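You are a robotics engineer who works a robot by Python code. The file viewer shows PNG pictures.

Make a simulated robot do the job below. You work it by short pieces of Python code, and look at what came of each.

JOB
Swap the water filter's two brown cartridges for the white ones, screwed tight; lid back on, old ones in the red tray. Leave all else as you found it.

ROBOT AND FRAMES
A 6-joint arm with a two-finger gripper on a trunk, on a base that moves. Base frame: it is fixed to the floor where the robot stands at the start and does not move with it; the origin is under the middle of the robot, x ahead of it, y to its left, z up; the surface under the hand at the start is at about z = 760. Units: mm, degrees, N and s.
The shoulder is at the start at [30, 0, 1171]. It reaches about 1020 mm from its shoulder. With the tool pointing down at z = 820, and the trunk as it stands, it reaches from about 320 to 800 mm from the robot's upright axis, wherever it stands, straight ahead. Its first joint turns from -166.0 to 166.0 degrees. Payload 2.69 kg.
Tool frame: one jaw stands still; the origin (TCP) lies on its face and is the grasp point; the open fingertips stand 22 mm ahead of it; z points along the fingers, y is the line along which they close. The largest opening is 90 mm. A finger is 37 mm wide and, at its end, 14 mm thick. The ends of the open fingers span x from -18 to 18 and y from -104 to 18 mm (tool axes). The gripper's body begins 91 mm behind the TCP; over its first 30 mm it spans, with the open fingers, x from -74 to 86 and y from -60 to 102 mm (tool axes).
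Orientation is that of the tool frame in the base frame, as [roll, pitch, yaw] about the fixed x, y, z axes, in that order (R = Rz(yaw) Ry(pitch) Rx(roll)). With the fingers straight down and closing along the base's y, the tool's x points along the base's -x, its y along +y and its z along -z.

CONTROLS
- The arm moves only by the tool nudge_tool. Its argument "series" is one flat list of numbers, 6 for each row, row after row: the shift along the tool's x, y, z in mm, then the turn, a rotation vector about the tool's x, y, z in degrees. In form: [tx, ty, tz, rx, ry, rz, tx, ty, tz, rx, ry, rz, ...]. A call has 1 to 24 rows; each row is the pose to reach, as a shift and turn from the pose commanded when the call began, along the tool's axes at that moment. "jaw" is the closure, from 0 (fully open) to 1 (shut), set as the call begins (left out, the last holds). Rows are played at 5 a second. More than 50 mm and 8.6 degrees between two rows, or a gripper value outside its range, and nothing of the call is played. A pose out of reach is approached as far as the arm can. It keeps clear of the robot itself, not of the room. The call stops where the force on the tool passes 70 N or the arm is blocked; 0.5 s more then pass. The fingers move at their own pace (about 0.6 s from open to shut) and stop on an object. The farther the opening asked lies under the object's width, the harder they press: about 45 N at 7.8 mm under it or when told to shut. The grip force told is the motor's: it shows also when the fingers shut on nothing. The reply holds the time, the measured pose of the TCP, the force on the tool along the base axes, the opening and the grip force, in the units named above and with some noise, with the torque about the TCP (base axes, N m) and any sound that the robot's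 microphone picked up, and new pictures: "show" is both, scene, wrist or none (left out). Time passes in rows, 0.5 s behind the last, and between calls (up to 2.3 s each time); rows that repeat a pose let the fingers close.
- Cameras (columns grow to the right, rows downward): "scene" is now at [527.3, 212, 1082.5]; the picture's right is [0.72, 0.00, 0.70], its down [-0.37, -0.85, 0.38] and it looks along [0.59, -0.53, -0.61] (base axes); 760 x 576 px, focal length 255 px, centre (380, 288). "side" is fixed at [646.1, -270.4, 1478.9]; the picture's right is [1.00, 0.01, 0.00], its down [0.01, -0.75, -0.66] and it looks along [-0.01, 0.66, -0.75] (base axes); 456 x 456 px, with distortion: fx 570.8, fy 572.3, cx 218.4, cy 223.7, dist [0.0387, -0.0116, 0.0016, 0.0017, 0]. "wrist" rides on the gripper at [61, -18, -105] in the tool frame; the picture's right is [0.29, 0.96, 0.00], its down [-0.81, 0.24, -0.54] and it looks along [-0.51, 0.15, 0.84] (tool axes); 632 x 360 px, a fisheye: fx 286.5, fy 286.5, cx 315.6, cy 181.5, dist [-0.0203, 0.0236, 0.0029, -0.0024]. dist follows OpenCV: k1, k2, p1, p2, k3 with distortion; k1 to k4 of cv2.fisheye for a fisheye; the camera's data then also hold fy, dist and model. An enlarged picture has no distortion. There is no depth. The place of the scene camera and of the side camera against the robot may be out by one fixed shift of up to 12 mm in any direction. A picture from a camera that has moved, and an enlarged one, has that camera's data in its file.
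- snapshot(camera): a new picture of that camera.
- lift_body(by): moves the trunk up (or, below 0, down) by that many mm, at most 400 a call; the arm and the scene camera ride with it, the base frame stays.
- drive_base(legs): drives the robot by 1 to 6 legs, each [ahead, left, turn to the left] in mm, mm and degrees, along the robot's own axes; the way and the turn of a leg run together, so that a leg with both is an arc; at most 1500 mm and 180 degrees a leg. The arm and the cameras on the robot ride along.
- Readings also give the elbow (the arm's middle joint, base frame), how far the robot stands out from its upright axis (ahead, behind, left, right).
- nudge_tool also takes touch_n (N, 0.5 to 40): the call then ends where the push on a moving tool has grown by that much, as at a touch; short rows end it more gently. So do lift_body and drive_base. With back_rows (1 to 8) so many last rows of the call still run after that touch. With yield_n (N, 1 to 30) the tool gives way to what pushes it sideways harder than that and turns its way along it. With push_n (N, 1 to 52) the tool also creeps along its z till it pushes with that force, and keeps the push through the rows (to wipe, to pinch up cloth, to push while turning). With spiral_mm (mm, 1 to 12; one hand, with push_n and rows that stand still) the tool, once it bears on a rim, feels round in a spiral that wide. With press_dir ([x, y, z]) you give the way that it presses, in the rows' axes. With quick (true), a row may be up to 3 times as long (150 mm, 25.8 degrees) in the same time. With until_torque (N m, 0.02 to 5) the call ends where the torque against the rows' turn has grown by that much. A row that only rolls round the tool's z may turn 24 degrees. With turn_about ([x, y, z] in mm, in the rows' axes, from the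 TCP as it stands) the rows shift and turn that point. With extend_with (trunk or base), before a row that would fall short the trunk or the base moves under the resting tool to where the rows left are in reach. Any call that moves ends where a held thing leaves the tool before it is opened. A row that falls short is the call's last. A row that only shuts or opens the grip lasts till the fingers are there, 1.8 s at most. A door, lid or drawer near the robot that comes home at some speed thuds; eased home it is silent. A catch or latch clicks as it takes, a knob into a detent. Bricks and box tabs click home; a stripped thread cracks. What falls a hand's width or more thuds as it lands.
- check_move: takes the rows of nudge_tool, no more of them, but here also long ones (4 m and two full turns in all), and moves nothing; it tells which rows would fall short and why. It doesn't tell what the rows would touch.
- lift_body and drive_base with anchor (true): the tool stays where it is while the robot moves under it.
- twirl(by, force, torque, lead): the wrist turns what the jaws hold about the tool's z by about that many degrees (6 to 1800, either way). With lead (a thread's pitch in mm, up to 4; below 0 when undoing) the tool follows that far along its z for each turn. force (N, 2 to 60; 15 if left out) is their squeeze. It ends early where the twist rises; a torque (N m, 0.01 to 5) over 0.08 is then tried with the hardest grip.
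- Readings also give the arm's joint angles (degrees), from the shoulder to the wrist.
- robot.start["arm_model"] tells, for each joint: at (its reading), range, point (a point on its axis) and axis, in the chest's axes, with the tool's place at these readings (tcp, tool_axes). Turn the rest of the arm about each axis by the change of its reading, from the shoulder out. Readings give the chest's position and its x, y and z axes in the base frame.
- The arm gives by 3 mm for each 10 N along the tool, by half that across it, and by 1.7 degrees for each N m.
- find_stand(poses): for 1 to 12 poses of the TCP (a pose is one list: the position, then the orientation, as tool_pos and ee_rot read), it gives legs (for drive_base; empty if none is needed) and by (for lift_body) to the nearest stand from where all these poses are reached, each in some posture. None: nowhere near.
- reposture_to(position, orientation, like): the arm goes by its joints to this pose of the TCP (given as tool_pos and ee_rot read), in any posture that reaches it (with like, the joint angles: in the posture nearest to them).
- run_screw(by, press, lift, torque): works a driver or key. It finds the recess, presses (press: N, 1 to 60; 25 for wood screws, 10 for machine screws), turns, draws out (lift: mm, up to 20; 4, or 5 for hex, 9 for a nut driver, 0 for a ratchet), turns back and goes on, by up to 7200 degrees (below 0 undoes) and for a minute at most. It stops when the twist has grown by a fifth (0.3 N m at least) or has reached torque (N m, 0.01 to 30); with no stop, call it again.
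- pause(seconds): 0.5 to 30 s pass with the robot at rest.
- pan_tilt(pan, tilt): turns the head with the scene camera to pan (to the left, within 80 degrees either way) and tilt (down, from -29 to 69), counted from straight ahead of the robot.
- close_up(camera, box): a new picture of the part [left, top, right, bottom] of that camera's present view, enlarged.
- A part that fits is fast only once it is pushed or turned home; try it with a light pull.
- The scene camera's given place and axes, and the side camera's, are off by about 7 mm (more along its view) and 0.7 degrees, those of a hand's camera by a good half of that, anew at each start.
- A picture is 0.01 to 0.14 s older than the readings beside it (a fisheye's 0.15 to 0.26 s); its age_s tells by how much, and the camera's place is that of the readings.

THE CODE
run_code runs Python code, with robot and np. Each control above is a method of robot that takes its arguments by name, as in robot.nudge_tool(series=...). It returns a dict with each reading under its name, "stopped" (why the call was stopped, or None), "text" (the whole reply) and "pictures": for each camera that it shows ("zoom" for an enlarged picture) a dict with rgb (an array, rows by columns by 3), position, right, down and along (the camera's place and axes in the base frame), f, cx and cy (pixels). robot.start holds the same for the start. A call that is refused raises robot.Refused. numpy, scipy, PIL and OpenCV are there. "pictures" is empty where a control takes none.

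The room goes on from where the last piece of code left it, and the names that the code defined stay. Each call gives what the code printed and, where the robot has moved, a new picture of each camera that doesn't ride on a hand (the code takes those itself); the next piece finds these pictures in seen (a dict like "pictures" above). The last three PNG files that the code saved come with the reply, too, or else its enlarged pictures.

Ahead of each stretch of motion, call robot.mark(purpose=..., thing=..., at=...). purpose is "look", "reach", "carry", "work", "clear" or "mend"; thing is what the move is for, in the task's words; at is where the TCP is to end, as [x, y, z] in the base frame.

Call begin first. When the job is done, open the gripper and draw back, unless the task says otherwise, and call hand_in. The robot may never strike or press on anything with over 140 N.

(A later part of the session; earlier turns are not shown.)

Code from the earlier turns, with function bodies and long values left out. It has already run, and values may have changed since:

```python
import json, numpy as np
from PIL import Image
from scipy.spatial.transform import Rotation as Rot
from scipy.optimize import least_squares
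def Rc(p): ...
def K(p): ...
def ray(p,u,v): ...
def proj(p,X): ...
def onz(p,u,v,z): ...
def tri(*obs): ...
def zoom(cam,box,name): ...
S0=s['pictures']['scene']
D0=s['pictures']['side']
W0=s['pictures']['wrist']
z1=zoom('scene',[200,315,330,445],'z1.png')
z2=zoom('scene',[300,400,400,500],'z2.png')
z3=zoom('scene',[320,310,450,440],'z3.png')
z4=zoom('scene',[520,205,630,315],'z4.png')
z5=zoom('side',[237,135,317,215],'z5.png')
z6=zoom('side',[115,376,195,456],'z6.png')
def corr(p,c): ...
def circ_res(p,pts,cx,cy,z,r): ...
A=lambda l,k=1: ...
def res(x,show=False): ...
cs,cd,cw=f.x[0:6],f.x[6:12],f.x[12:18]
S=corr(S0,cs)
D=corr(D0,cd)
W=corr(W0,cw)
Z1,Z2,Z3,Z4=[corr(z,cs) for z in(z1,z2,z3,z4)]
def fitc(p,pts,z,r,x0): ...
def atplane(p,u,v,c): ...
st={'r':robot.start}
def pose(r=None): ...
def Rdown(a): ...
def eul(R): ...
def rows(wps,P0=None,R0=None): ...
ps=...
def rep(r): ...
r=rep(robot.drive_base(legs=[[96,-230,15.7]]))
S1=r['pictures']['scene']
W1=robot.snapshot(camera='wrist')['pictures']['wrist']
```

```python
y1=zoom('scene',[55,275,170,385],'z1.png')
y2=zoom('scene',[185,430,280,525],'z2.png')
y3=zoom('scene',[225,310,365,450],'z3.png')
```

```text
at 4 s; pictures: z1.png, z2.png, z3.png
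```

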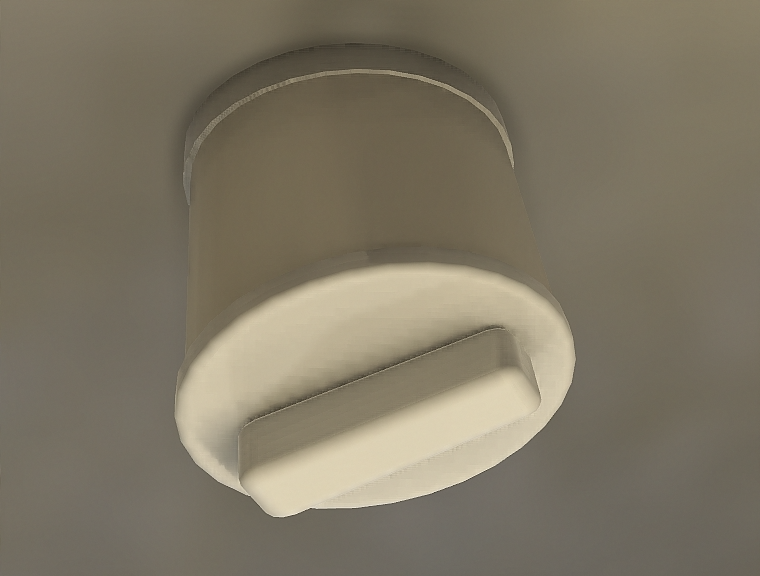

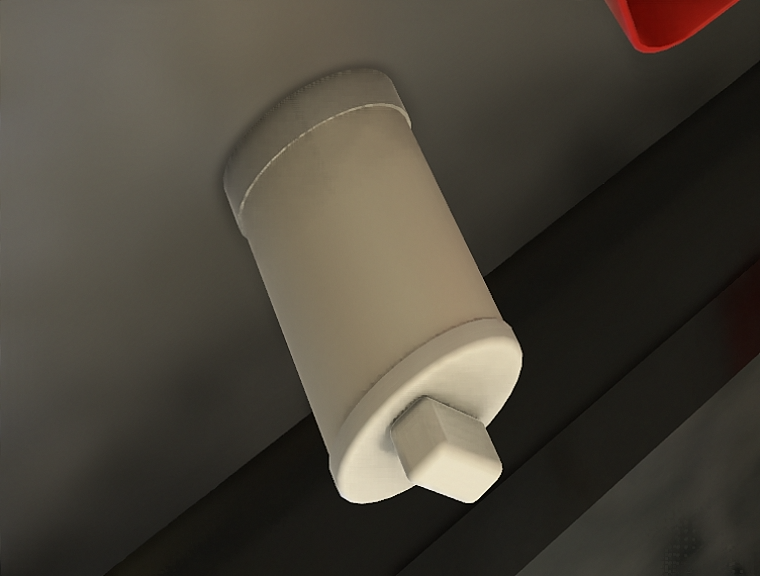

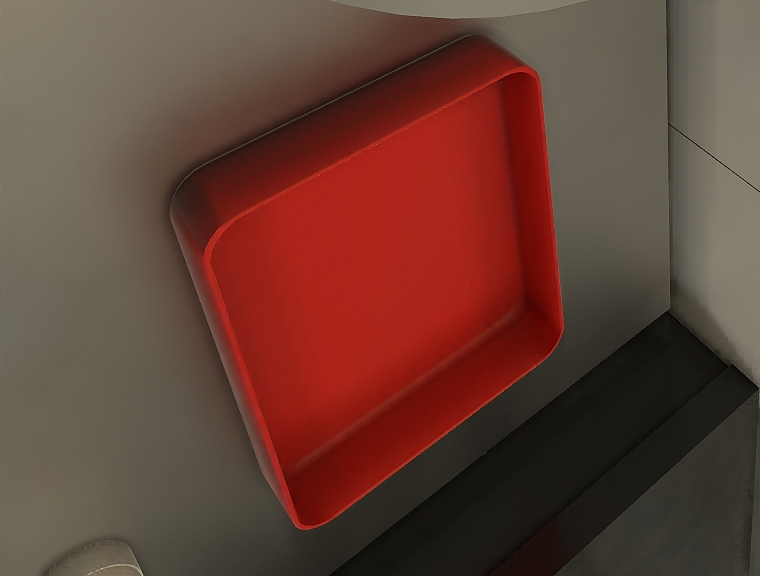

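```python
y4=zoom('scene',[340,115,440,215],'z4.png')
y5=zoom('wrist',[175,25,255,95],'z5.png')
y6=zoom('wrist',[266,300,326,360],'z6.png')
```

```text
at 4 s; pictures: z4.png, z5.png, z6.png
```

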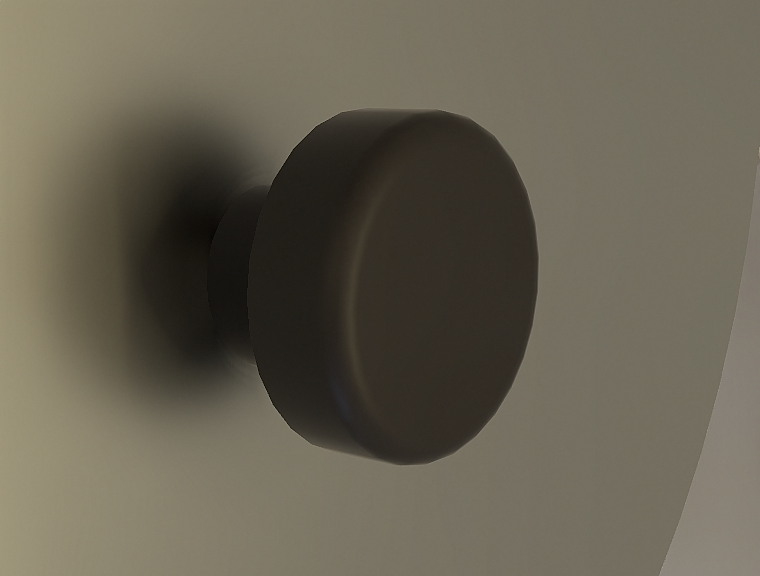

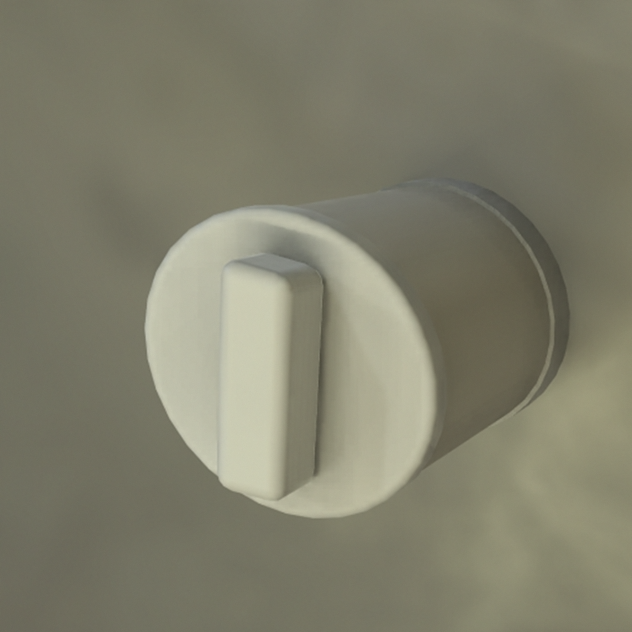

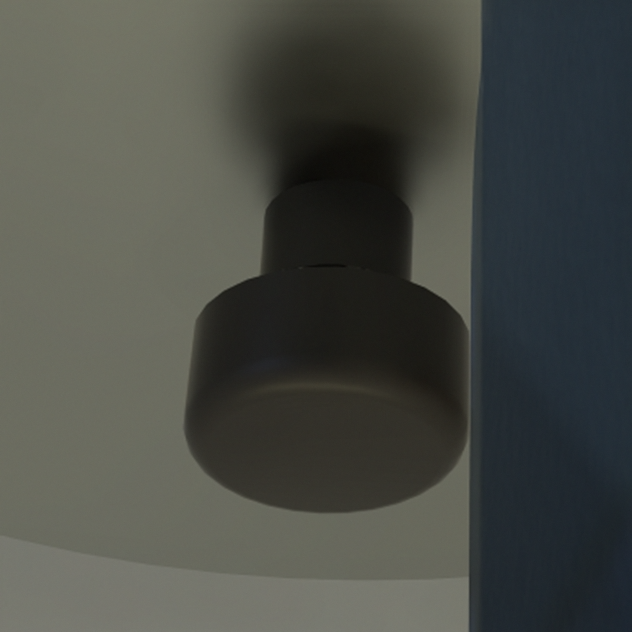

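```python
loc=lambda p,c: np.r_[Rc(p)@c[:3],Rc(p)@c[3:]]
ls,ld,lw=loc(S0,cs),loc(D0,cd),loc(W0,cw)
def cl(p,l): return corr(p,np.r_[Rc(p).T@l[:3],Rc(p).T@l[3:]])
Y1,Y2,Y3,Y4=[cl(y,ls) for y in(y1,y2,y3,y4)];Y5,Y6=cl(y5,lw),cl(y6,lw)
print('knob',tri((Y4,441,285),(Y6,328,446)),onz(Y4,441,285,1080.6),onz(Y6,328,446,1080.6))
print('knob all',tri((Y4,441,285),(Y6,328,446),(Z4,517,297),(corr(z5,cd),231,181)))
print('c1',tri((Y1,392,440),(Y5,253,381)),onz(Y1,392,440,889),onz(Y5,253,381,889))
print('c1 all',tri((Y1,392,440),(Y5,253,381),(Z1,470,431),(corr(z6,cd),211,393)))
print('c2',onz(Y2,458,471,889),fitc(Y2,[(224,185),(240,143),(285,100),(340,72),(378,70)],761,27.1,[692,-426]))
print('c2 corners',[onz(Y2,*q,888) for q in[(410,479),(443,441),(503,463),(473,504)]])
print('tray base',[onz(Y3,*q,761)[:2] for q in[(171,215),(200,165),(465,36),(262,472)]])
for h in (796,801,806):print(h,[onz(Y3,*q,h)[:2] for q in[(205,260),(232,219),(512,70),(540,80),(563,328),(548,358),(318,527),(294,524)]])
```

```text
knob (array([ 700.11,  156.99, 1076.06]), [0.6, 0.6]) [ 695.78  156.   1080.6 ] [ 690.42  152.21 1080.6 ]
knob all (array([ 697.92,  156.24, 1079.1 ]), [0.3, 2.2, 1.7, 1.2])
c1 (array([570.52, -57.39, 886.53]), [1.3, 1.3]) [569.76 -54.63 889.  ] [570.7  -57.66 889.  ]
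c1 all (array([571.19, -56.33, 888.51]), [1.9, 1.5, 1.2, 0.8])
c2 [ 690.94 -425.6   889.  ] (array([ 690.4 , -425.99]), np.float64(1.2680933821590454))
c2 corners [array([ 678.22, -415.57,  888.  ]), array([ 686.97, -408.31,  888.  ]), array([ 704.36, -439.13,  888.  ]), array([ 695.9 , -449.07,  888.  ])]
tray base [array([ 731.44, -210.62]), array([ 743.8 , -187.09]), array([ 881.74, -151.22]), array([ 782.16, -408.98])]
796 [array([ 733.34, -212.27]), array([ 744.51, -194.37]), array([ 889.25, -155.77]), array([ 909.58, -167.6 ]), array([ 961.68, -370.7 ]), array([ 953.07, -391.44]), array([ 799.5 , -429.72]), array([ 785.01, -416.38])]
801 [array([ 731.33, -207.75]), array([ 742.36, -190.08]), array([ 885.24, -151.97]), array([ 905.31, -163.66]), array([ 956.74, -364.14]), array([ 948.23, -384.61]), array([ 796.64, -422.41]), array([ 782.34, -409.24])]
806 [array([ 729.33, -203.23]), array([ 740.21, -185.79]), array([ 881.23, -148.18]), array([ 901.04, -159.71]), array([ 951.79, -357.58]), array([ 943.4 , -377.79]), array([ 793.79, -415.09]), array([ 779.67, -402.09])]
at 4 s; pictures: none, as the robot has not moved
```

```python
from scipy.spatial.transform import Slerp
from scipy.ndimage import gaussian_filter1d
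def ang(r=None):
    _,R=pose(r); return float(np.degrees(np.arctan2(-R[0,1],R[1,1])))
def ydir(a): return np.array([-np.sin(np.radians(a)),np.cos(np.radians(a)),0])
def jaw(w): return float(np.clip(1-w/90,0,1))
def plan(wps,step=40,dang=7.5,rnd=15,a0=None,nmin=2):
    """wps: [x,y,z,a] ; smooth path with rounded corners, eased at the ends"""
    P0,R0=pose(); a=ang()
    ref=wps[0][3] if a0 is None else a0
    a+=360*round((ref-a)/360)
    Wp=np.array([list(P0)+[a]]+[list(w) for w in wps],float)
    seg=np.maximum(np.linalg.norm(np.diff(Wp[:,:3],axis=0),axis=1),np.abs(np.diff(Wp[:,3]))*step/dang)+1e-6
    sc=np.r_[0,np.cumsum(seg)];N=max(int(sc[-1]*2),20);ss=np.linspace(0,sc[-1],N)
    Q=np.array([np.interp(ss,sc,Wp[:,i]) for i in range(4)]).T
    if len(wps)>1 and rnd>0:
        pad=np.r_[2*Q[0]-Q[:0:-1],Q,2*Q[-1]-Q[-2::-1]]
        Q=gaussian_filter1d(pad,rnd*N/sc[-1],axis=0)[N-1:2*N-1]
    n=max(nmin,int(np.ceil(sc[-1]/step)))
    while True:
        w=np.array([min(1,(i+1)/2.5,(n-i)/3.0) for i in range(n)])
        if sc[-1]*w.max()/w.sum()<=step: break
        n+=1
    t=np.cumsum(w)/w.sum()*sc[-1]
    return np.array([np.interp(t,ss,Q[:,i]) for i in range(4)]).T
def go(wps,step=40,dang=7.5,rnd=15,a0=None,hold=0,nmin=2,**kw):
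    Q=plan(wps,step,dang,rnd,a0,nmin); Q=np.r_[Q,np.repeat(Q[-1:],hold,0)]
    for ch in np.array_split(Q,int(np.ceil(len(Q)/24))):
        r=rep(robot.nudge_tool(series=rows([(q[:3],Rdown(q[3])) for q in ch]),**kw))
        kw.pop('jaw',None)
        if r['stopped']: break
    for l in r['text'].split('\n'):
        if l.split(':')[0] not in('time','tool_pos','ee_rot','contact_force','wrist_torque','grip_width','finger_force','joint angles','elbow','trunk travel left (down, up)','robot x, y, heading','stands out','chest position','chest axes','head pan, tilt'): print('  >',l)
    return r
def wshot(name='w.png'):
    p=robot.snapshot(camera='wrist')['pictures']['wrist']
    Image.fromarray(p['rgb']).resize((1264,720),Image.LANCZOS).save(name); return p
KN=np.array([698.5,156.3,1079.])
T=KN+ydir(16)*21
robot.mark(purpose='reach',thing='water filter lid',at=list(KN+ydir(16)*16))
r=go([[600,115,1128,16],[T[0],T[1],1116,16]],jaw=jaw(50))
W2=wshot()
k1=zoom('wrist',[230,70,370,210],'z1.png')
k2=zoom('side',[217,90,337,210],'z2.png')
```

```text
t 6.6 pos [691.6, 174.7, 1116.6] rot [-179.9, -0.1, -163.9] F [-0.8, -0.2, -0.3] T [0.01, 0.03, 0.02] w 50.0 gf 0.1 J [-19.4, 45.4, 0.0, 77.3, -0.1, 57.3, 19.5] stop None
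  > joints allow a turn about the tool's z of: [150.0, -190.0]
at 7 s; pictures: scene, side, w.png, z1.png, z2.png
```

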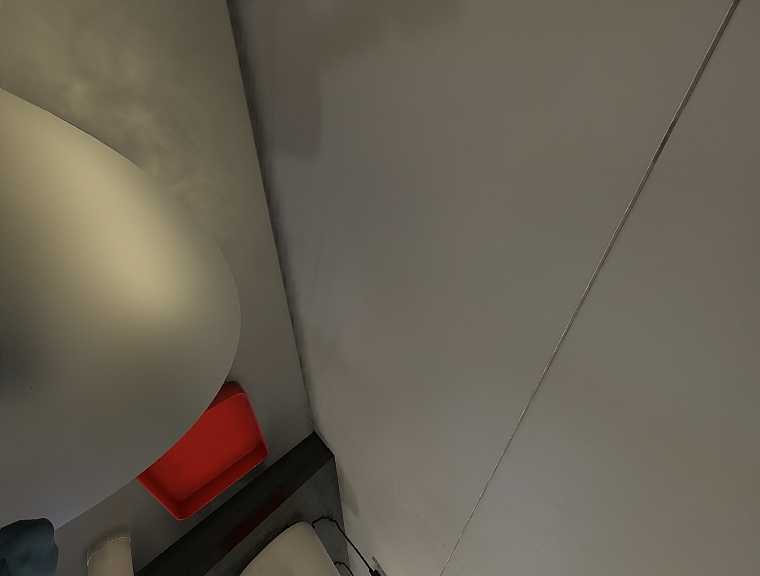

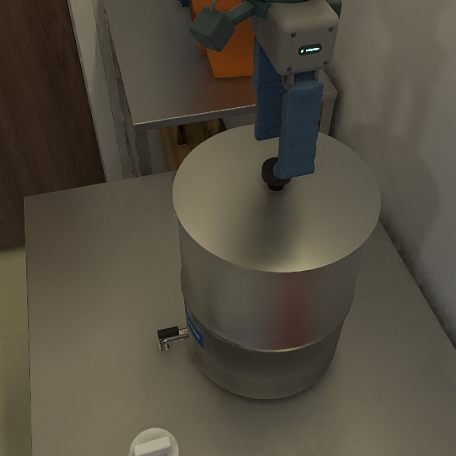

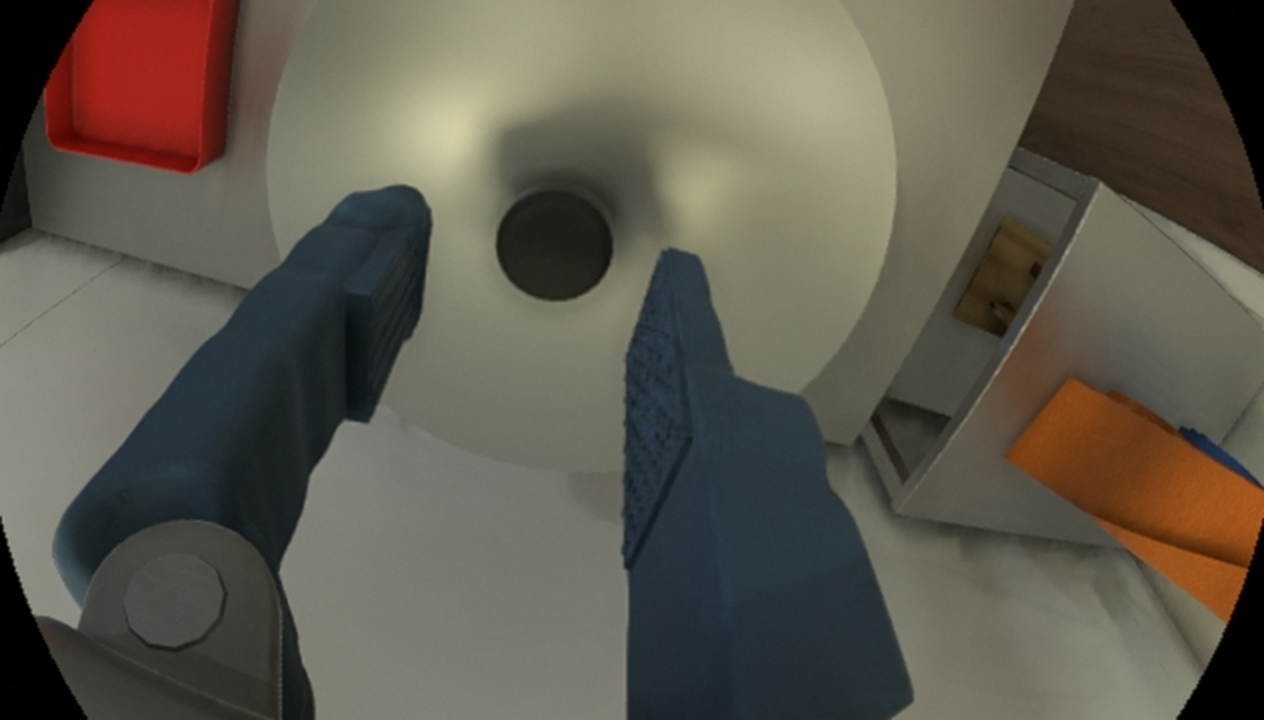

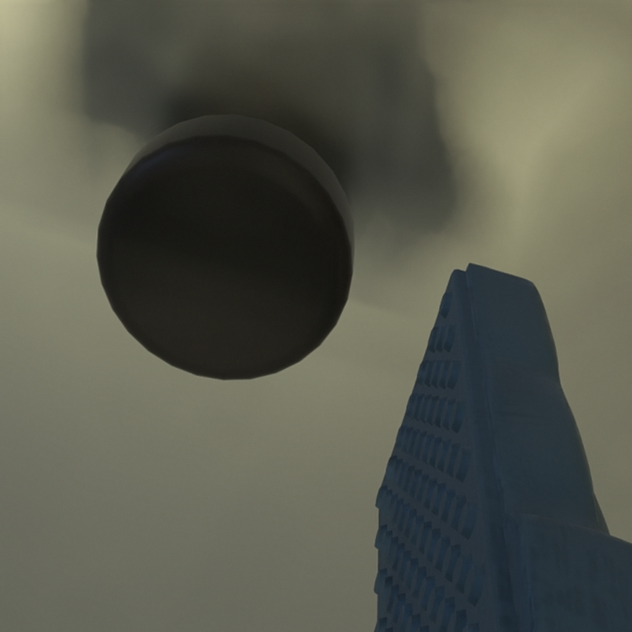

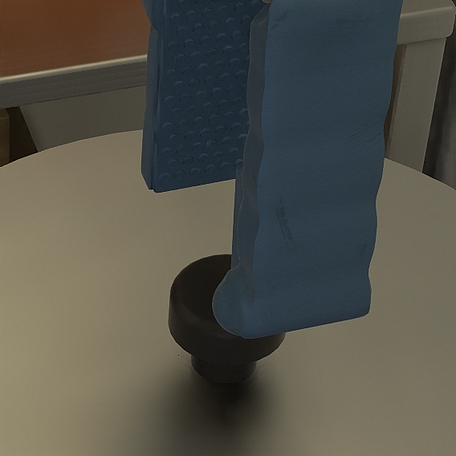

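```python
K1=cl(k1,lw);K2=cl(k2,ld);Wc=cl(W2,lw)
def tool(X,r=None):
    P,R=pose(r); return R.T@(np.array(X)-P)
print('scene in tool',tool(seen['scene']['position']))
pts=[(97,255),(110,310),(160,360),(232,380),(300,355),(345,298)]
for z in(1075,1077,1079):
    f=least_squares(lambda x:circ_res(K1,pts,x[0],x[1],z,x[2]),[698,156,16]);print(z,f.x,f.fun)
lidW=A([(268,160),(280,60),(308,0),(276,255),(450,447),(520,468),(590,472),(830,365),(880,275),(897,170),(880,70),(841,0)],2)
f=least_squares(lambda x:circ_res(Wc,lidW,*x),[698,156,1048,108]);print(f.x,f.fun)
X,e=tri((K1,469,264),(K2,153,191));print('fixed tip',X,e,tool(X))
X,e=tri((Wc,200,93),(K2,228,333));print('mov tip',X,e,tool(X))
# moving jaw points on the plane x=18 of the tool
def ontx(p,u,v,x,r=None):
    P,R=pose(r);o,d=ray(p,u,v);o=R.T@(o-P);d=R.T@d;return o+d*(x-o[0])/d[0]
for q in[(400,185),(430,210),(350,198),(412,226),(366,293),(345,290)]:print(q,ontx(Wc,q[0]/2,q[1]/2,18))
for q in[(218,175),(246,200),(165,195),(230,220),(208,286)]:print('open',q,ontx(W,q[0]/2,q[1]/2,18,robot.start))
print('pivot',ontx(Wc,87,300,20))
for q in[(469,264),(455,270),(535,285)]:print('fix',q,ontx(K1,*q,18),ontx(k1,*q,18))
```

```text
scene in tool [-74.44  53.46 -87.62]
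1075 [696.76 152.4   16.3 ] [-1.41  1.4   0.52  0.7  -2.74  1.64]
1077 [695.97 152.24  16.08] [-1.41  1.4   0.52  0.7  -2.74  1.64]
1079 [695.18 152.08  15.86] [-1.41  1.4   0.52  0.7  -2.74  1.64]
[  4235.65    814.18 -10002.36   7115.17] [-2.89  0.8   2.02 -0.02  0.56  0.2  -0.84  1.37  0.14 -0.53  0.12 -0.95]
fixed tip [ 675.45  173.88 1098.44] [2.7, 2.7] [15.72  3.73 18.18]
mov tip [ 691.78  113.28 1105.6 ] [2.5, 2.5] [ 16.84 -59.04  11.13]
(400, 185) [ 18.   -60.35  16.  ]
(430, 210) [ 18.   -48.94   4.64]
(350, 198) [ 18.   -66.34   1.4 ]
(412, 226) [ 18.   -49.18  -5.87]
(366, 293) [ 18.   -46.46 -34.48]
(345, 290) [ 18.   -49.75 -35.13]
open (218, 175) [  18.   -102.48    2.78]
open (246, 200) [ 18.   -86.92  -7.51]
open (165, 195) [  18.   -105.18  -12.97]
open (230, 220) [ 18.   -83.61 -17.75]
open (208, 286) [ 18.   -71.7  -40.32]
pivot [ 20.   -42.56 -89.4 ]
fix (469, 264) [18.    4.05 19.85] [18.    4.64 16.78]
fix (455, 270) [18.    2.26 16.66] [18.    2.87 13.66]
fix (535, 285) [18.   11.78 19.24] [18.   12.27 16.21]
at 7 s; pictures: none, as the robot has not moved
```

```python
KN=np.array([696,152.5,1079.])
T1=KN+ydir(16)*20;T=KN+ydir(16)*16.5
r=go([[T1[0],T1[1],1086,16],[T[0],T[1],1078,16]],step=15,rnd=3)
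def grip(w,n=1):
    return rep(robot.nudge_tool(series=[0.]*6*n,jaw=jaw(w)))
if np.linalg.norm(r['contact_force'])<8: r=grip(0,2)
W3=wshot()
k2=zoom('side',[217,110,337,230],'z2.png')
```

```text
t 7.8 pos [693.1, 169.9, 1078.9] rot [-179.9, -0.2, -163.9] F [0.5, -0.1, 0.3] T [-0.02, -0.01, 0.02] w 50.0 gf 0.0 J [-18.9, 47.9, 0.0, 79.1, -0.1, 53.0, 19.0] stop None
  > joints allow a turn about the tool's z of: [150.0, -190.0]
t 8.8 pos [692.9, 169.2, 1079.1] rot [179.7, 0.2, -163.8] F [-0.3, -1.7, 0.7] T [0.08, 0.02, 0.05] w 30.5 gf 44.3 J [-18.8, 47.6, 0.0, 79.6, 0.3, 52.5, 18.6] stop None
at 9 s; pictures: scene, side, w.png, z2.png
```

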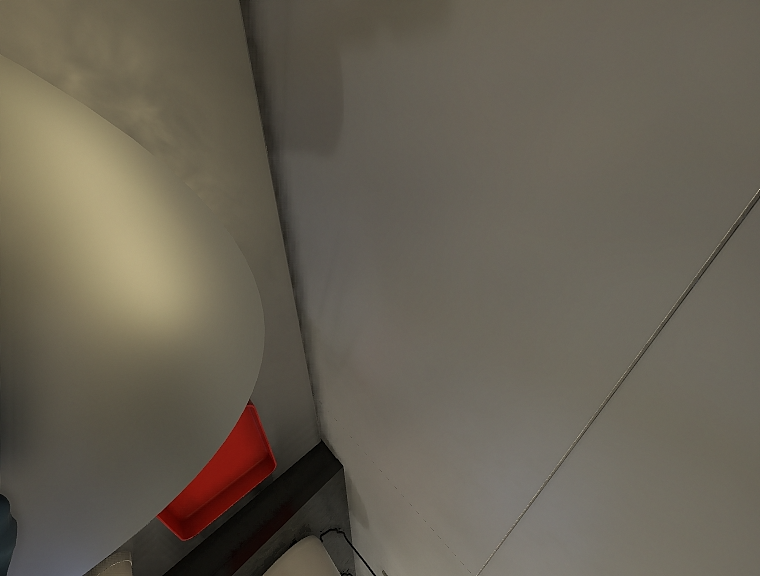

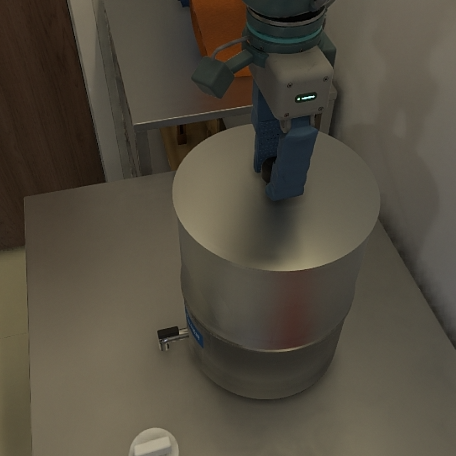

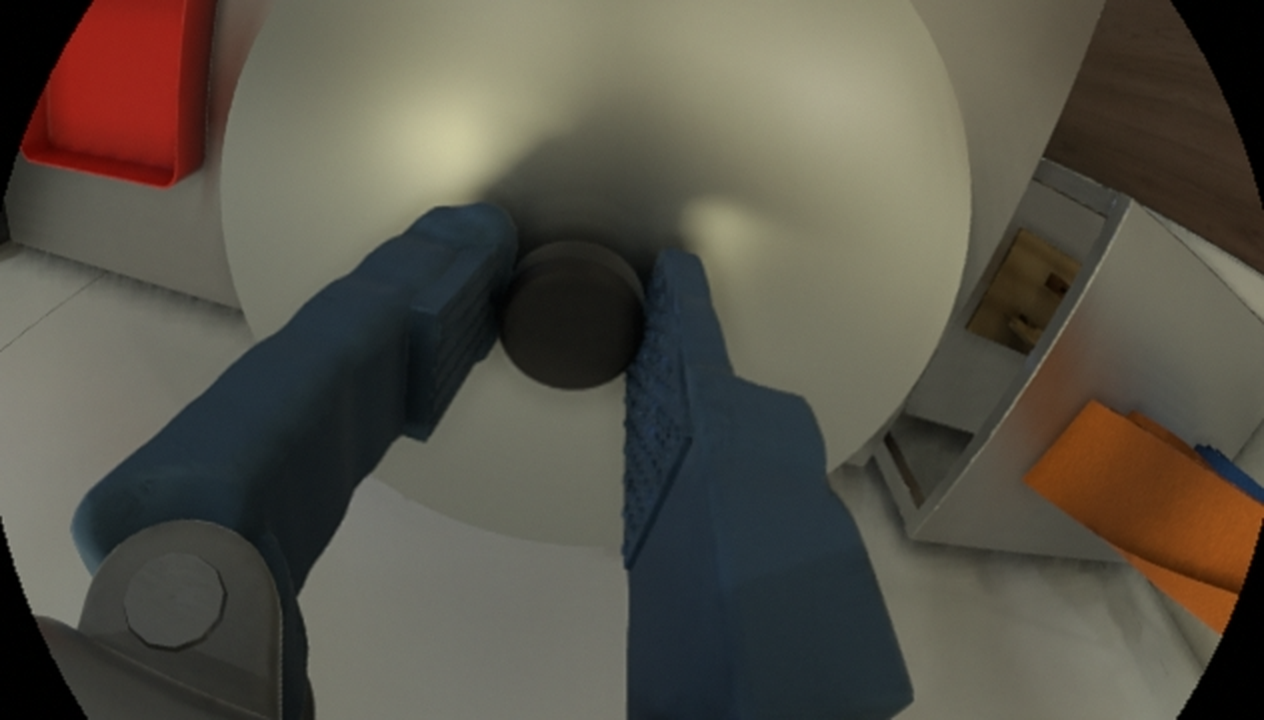

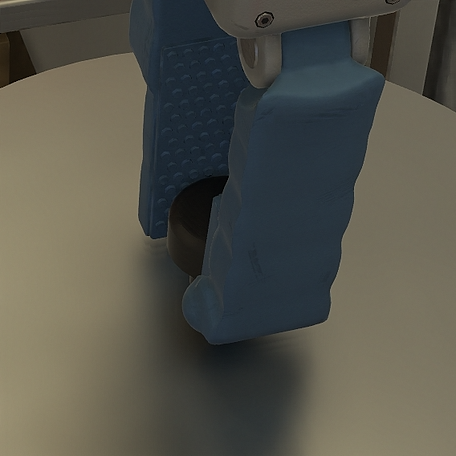

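```python
LID_GRIP=pose()
st['cmd']=(np.array([692.9,169.9,1078.8]),Rdown(16.1))
def send(wps,**kw):
    P0,R0=st['cmd']
    r=rep(robot.nudge_tool(series=rows(wps,P0,R0),**kw))
    if r['stopped'] or any(k in kw for k in('push_n','yield_n')): st['cmd']=pose()
    else: st['cmd']=(np.array(wps[-1][0],float),wps[-1][1])
    extra(r); return r
def extra(r):
    for l in r['text'].split('\n'):
        if l.split(':')[0] not in('time','tool_pos','ee_rot','contact_force','wrist_torque','grip_width','finger_force','joint angles','elbow','trunk travel left (down, up)','robot x, y, heading','stands out','chest position','chest axes','head pan, tilt'): print('  >',l)
def angR(R): return float(np.degrees(np.arctan2(-R[0,1],R[1,1])))
def plan(wps,step=40,dang=7.5,rnd=15,a0=None,nmin=2):
    P0,R0=st['cmd']; a=angR(R0)
    ref=wps[0][3] if a0 is None else a0
    a+=360*round((ref-a)/360)
    Wp=np.array([list(P0)+[a]]+[list(w) for w in wps],float)
    seg=np.maximum(np.linalg.norm(np.diff(Wp[:,:3],axis=0),axis=1),np.abs(np.diff(Wp[:,3]))*step/dang)+1e-6
    sc=np.r_[0,np.cumsum(seg)];N=max(int(sc[-1]*2),20);ss=np.linspace(0,sc[-1],N)
    Q=np.array([np.interp(ss,sc,Wp[:,i]) for i in range(4)]).T
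    if len(wps)>1 and rnd>0:
        pad=np.r_[2*Q[0]-Q[:0:-1],Q,2*Q[-1]-Q[-2::-1]]
        Q=gaussian_filter1d(pad,rnd*N/sc[-1],axis=0)[N-1:2*N-1]
    n=max(nmin,int(np.ceil(sc[-1]/step)))
    while True:
        w=np.array([min(1,(i+1)/2.5,(n-i)/3.0) for i in range(n)])
        if sc[-1]*w.max()/w.sum()<=step: break
        n+=1
    t=np.cumsum(w)/w.sum()*sc[-1]
    return np.array([np.interp(t,ss,Q[:,i]) for i in range(4)]).T
def go(wps,step=40,dang=7.5,rnd=15,a0=None,hold=0,nmin=2,**kw):
    Q=plan(wps,step,dang,rnd,a0,nmin); Q=np.r_[Q,np.repeat(Q[-1:],hold,0)]
    for ch in np.array_split(Q,int(np.ceil(len(Q)/24))):
        r=send([(q[:3],Rdown(q[3])) for q in ch],**kw); kw.pop('jaw',None)
        if r['stopped']: break
    return r
robot.mark(purpose='carry',thing='water filter lid',at=[452,337,803])
r=go([[692.9,169.5,1125,16]],step=14)
k2=zoom('side',[160,80,400,320],'z2.png')
```

```text
t 10.3 pos [693.3, 168.5, 1124.2] rot [179.8, 0.2, -163.9] F [0.5, -0.6, -2.2] T [0.02, 0.03, 0.01] w 30.5 gf 45.0 J [-18.8, 44.2, 0.0, 78.4, 0.2, 57.0, 18.7] stop None
  > joints allow a turn about the tool's z of: [150.0, -190.0]
at 10 s; pictures: scene, side, z2.png
```

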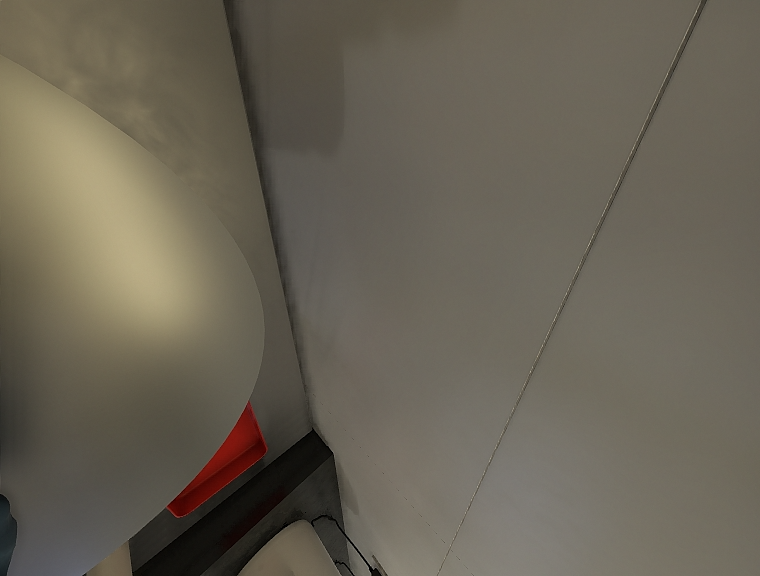

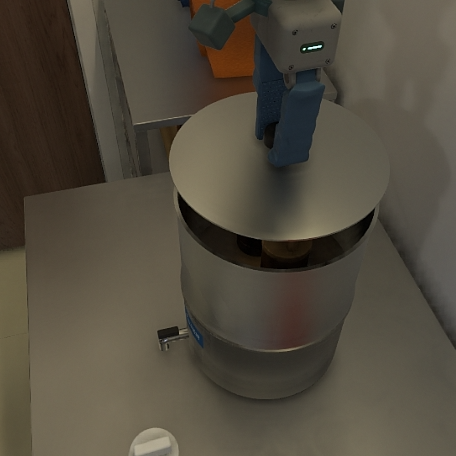

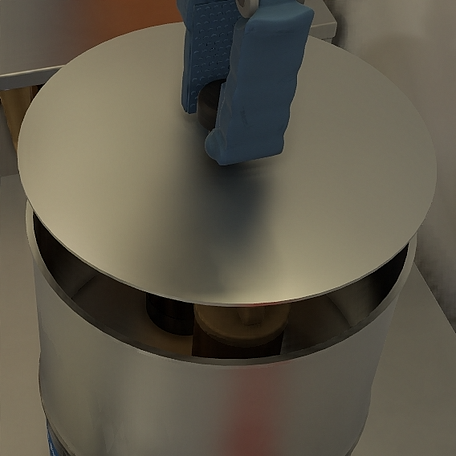

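```python
print('neighbour table corner',tri((W,543.5,200),(D,134.3,125)))
r=go([[480,316,1125,16],[452,337,1060,16],[452,337,815,16]],step=45,rnd=25)
r=go([[452,337,785,16]],step=4,touch_n=4)
W4=wshot()
```

```text
neighbour table corner (array([485.21, 517.97, 836.29]), [2.3, 2.3])
t 13.9 pos [452.0, 339.3, 813.0] rot [179.8, 0.2, -163.9] F [-0.6, 0.1, -2.0] T [0.04, 0.03, 0.01] w 30.5 gf 44.9 J [-45.4, 71.6, 0.0, 79.3, 0.1, 28.7, 45.3] stop None
  > joints allow a turn about the tool's z of: [120.0, -210.0]
t 15.6 pos [450.3, 338.7, 802.2] rot [179.8, 0.2, -163.9] F [-0.8, 0.3, -1.3] T [-0.07, 0.1, -0.03] w 30.5 gf 44.8 J [-45.4, 72.9, 0.0, 78.4, 0.0, 28.3, 45.4] stop stopped in row 6: the force on the tool changed by as much as was asked; the commanded pose now lies on the row's line, as far along as the tool got
  > joints allow a turn about the tool's z of: [120.0, -210.0]
  > stopped in row 6: the force on the tool changed by as much as was asked; the commanded pose now lies on the row's line, as far along as the tool got
at 16 s; pictures: scene, side, w.png
```

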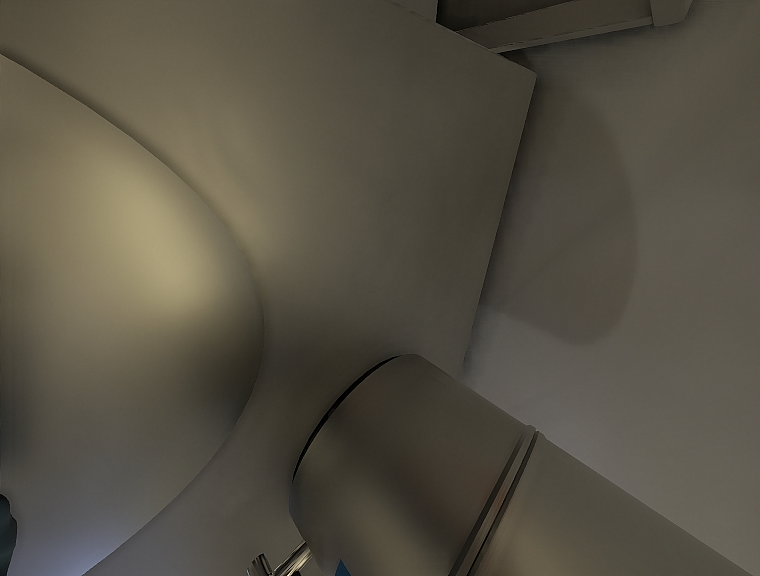

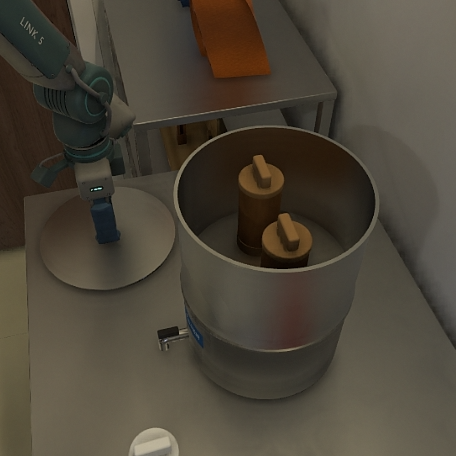

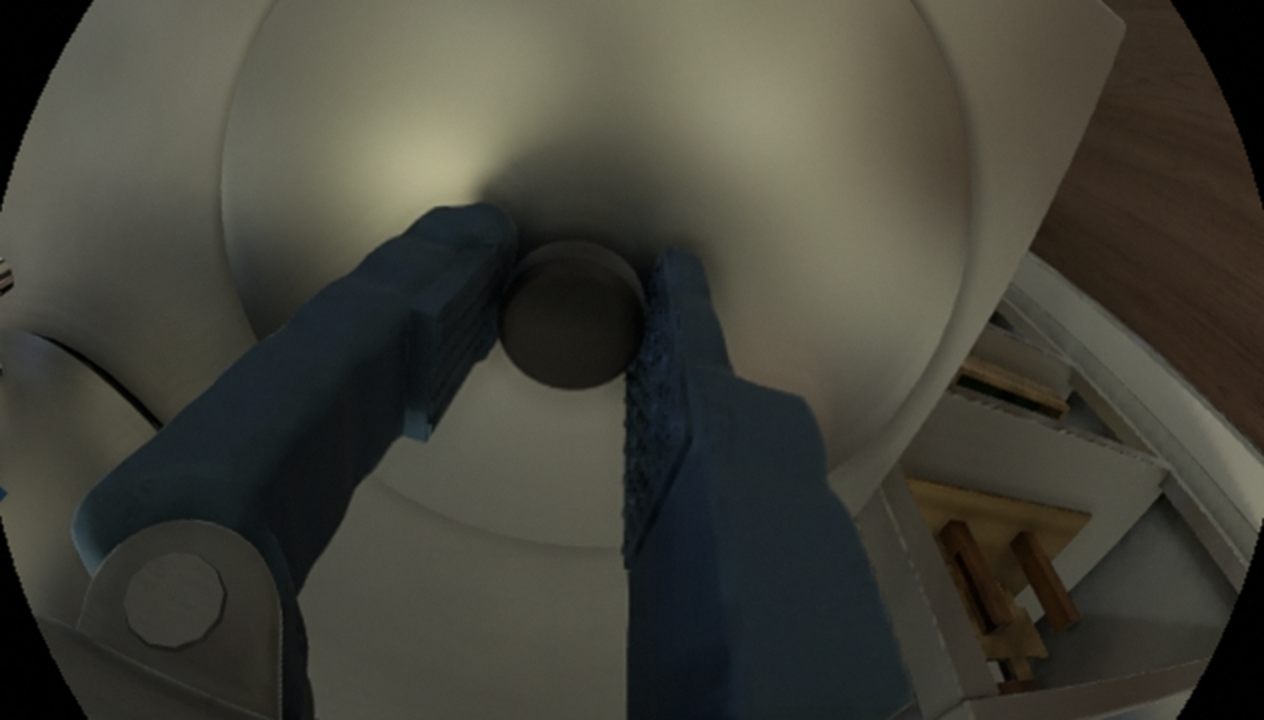

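```python
LID_DOWN=pose()
st['cmd']=(np.array([452,337,802.2]),Rdown(16))
b1=zoom('side',[215,145,345,275],'z1.png')
b2=zoom('side',[165,100,390,325],'z2.png')
Image.fromarray(b1['rgb']).resize((912,912),Image.LANCZOS).save('z1.png')
Image.fromarray(b2['rgb']).resize((912,912),Image.LANCZOS).save('z2.png')
```

```text
at 16 s; pictures: z1.png, z2.png
```

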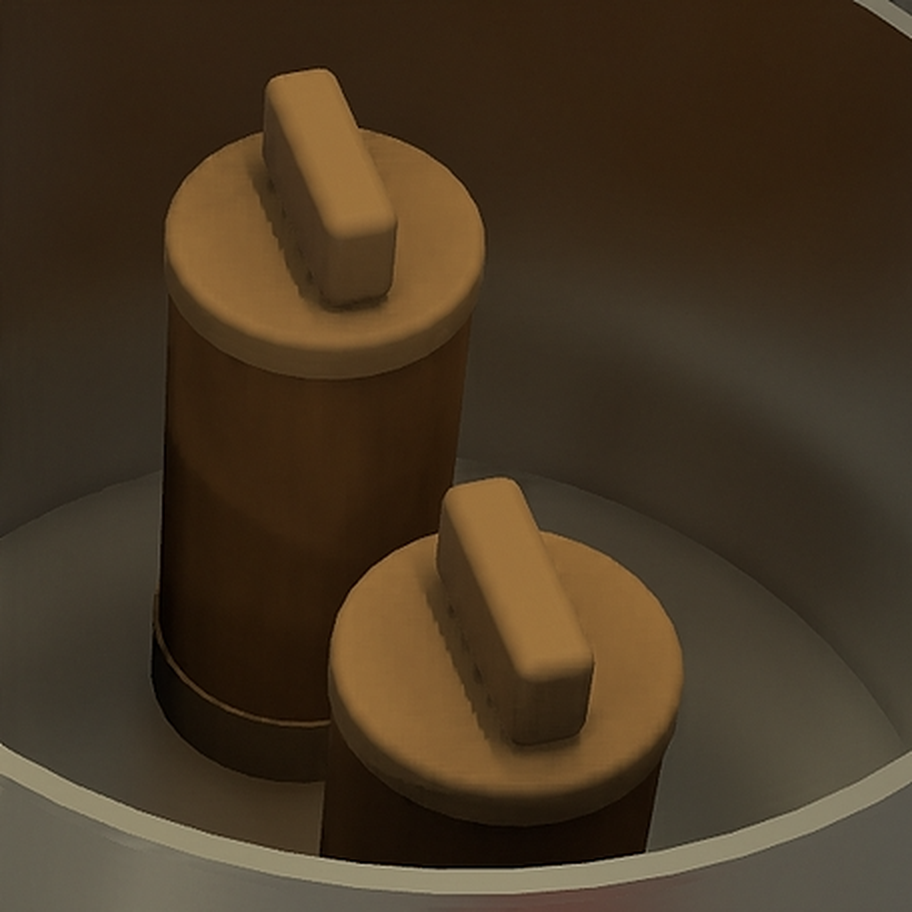

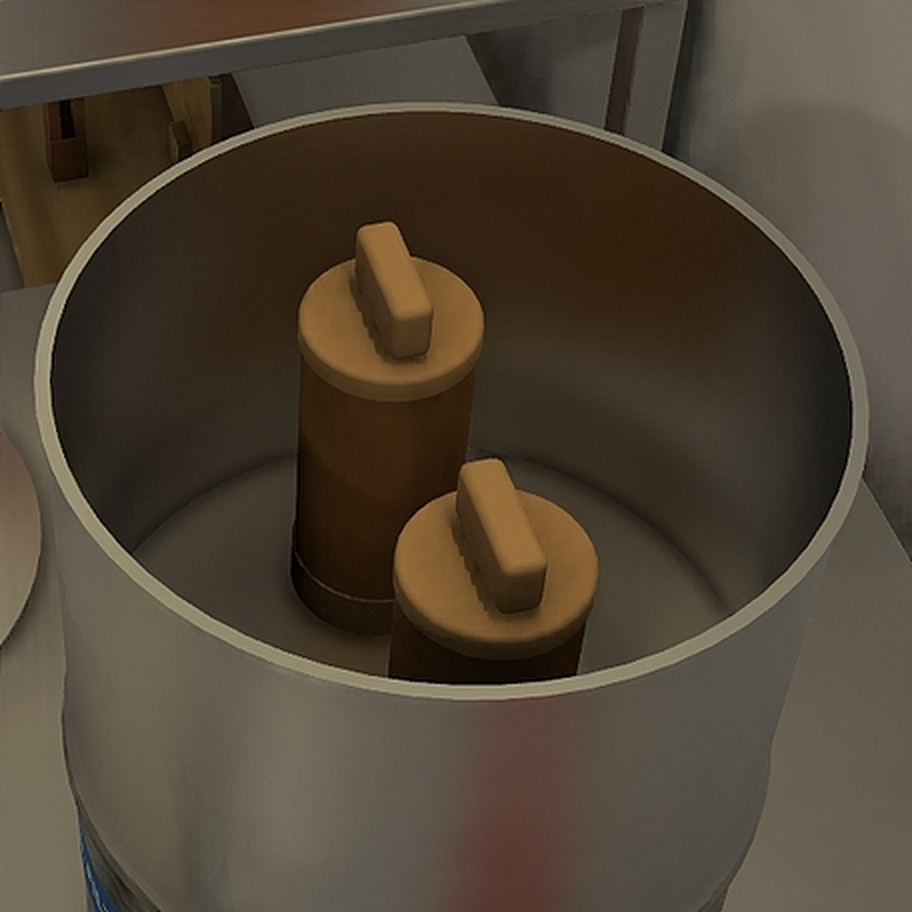

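```python
B1,B2=cl(b1,ld),cl(b2,ld)
rimo=A([(35,385),(75,255),(190,155),(330,109),(440,102),(600,128),(760,215),(868,410),(810,570),(660,672),(490,700),(300,670),(120,570)],2)
f=least_squares(lambda x:circ_res(B2,rimo,x[0],x[1],1045,x[2]),[698,156,106]);print('rim',f.x,f.fun);RIM0=f.x
rimi=A([(51,385),(853,410),(490,685),(440,111)],2)
print(least_squares(lambda x:circ_res(B2,rimi,x[0],x[1],1045,x[2]),[698,156,102]).x)
for z in(1020,1025,1030,1035):
    a=onz(B1,330/2,150/2,z);b=onz(B1,518/2,573/2,z);print(z,a,b,(a+b)/2,np.linalg.norm(a-b))
for e in([(298,76),(362,228)],[(481,484),(553,668)]):
    a,b=[onz(B1,u/2,v/2,1027) for u,v in e];print(np.degrees(np.arctan2(*(a-b)[1::-1])),np.linalg.norm(a-b))
capA=A([(164,240),(195,168),(255,132),(400,138),(462,180),(485,240)],2)
capB=A([(329,660),(365,575),(430,535),(590,545),(655,595),(684,675)],2)
for c in(capA,capB):
    f=least_squares(lambda x:circ_res(B1,c,x[0],x[1],1007,x[2]),list(onz(B1,c[:,0].mean(),c[0,1],1007)[:2])+[26]);print(f.x,f.fun)
```

```text
rim [699.02 156.99 107.95] [ 0.43  0.55  0.37 -0.36 -0.91 -0.44 -0.52  0.7   0.44  0.88 -0.95 -1.96  0.86]
[699.26 157.23 103.89]
1020 [ 688.82  219.54 1020.  ] [ 713.77  127.38 1020.  ] [ 701.29  173.46 1020.  ] 95.47964162538666
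1025 [ 688.35  214.3  1025.  ] [ 713.02  123.13 1025.  ] [ 700.69  168.72 1025.  ] 94.45192156294152
1030 [ 687.87  209.07 1030.  ] [ 712.28  118.89 1030.  ] [ 700.08  163.98 1030.  ] 93.42420150049631
1035 [ 687.4   203.83 1035.  ] [ 711.54  114.65 1035.  ] [ 699.47  159.24 1035.  ] 92.39648143805124
104.279809871364 36.97013473334465
102.97202726142515 36.85112191800227
[688.32 213.13  26.95] [ 0.47 -0.76  0.11  0.23  0.45 -0.44]
[712.72 121.34  27.06] [ 0.56 -0.83 -0.02  0.61  0.13 -0.37]
at 16 s; pictures: none, as the robot has not moved
```

```python
def grip(w,n=1):
    r=rep(robot.nudge_tool(series=[0.]*6*n,jaw=jaw(w))); extra(r); return r
robot.mark(purpose='clear',thing='water filter lid',at=[451,340,860])
grip(44)
CA=np.array([685.2,199.6,1037.]);CB=np.array([709.2,111,1037.])
T=CA+ydir(-76)*12
robot.mark(purpose='reach',thing='left brown cartridge',at=list(CA+ydir(-76)*6+[0,0,4]))
r=go([[451,341,850,16],[480,325,1085,-30],[T[0],T[1],1085,-76]],step=45,dang=8.3,rnd=20)
W5=wshot()
k1=zoom('wrist',[220,40,380,200],'z1.png')
k2=zoom('side',[205,90,345,230],'z2.png')
```

```text
t 16.1 pos [450.2, 338.9, 802.6] rot [179.9, 0.2, -163.8] F [0.4, 1.2, -1.4] T [0.06, -0.01, 0.03] w 44.3 gf 0.0 J [-45.4, 72.9, 0.0, 78.3, 0.0, 28.4, 45.4] stop None
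  > mean force: [-0.15, 0.38, -0.75]
  > joints allow a turn about the tool's z of: [120.0, -210.0]
t 19.5 pos [696.2, 201.8, 1085.1] rot [-179.9, 0.1, 103.9] F [0.0, -0.3, -1.5] T [0.03, -0.01, 0.02] w 44.3 gf 0.0 J [-21.1, 50.3, 0.0, 72.9, -0.1, 56.6, 113.3] stop None
  > joints allow a turn about the tool's z of: [60.0, -280.0]
at 19 s; pictures: scene, side, w.png, z1.png, z2.png
```

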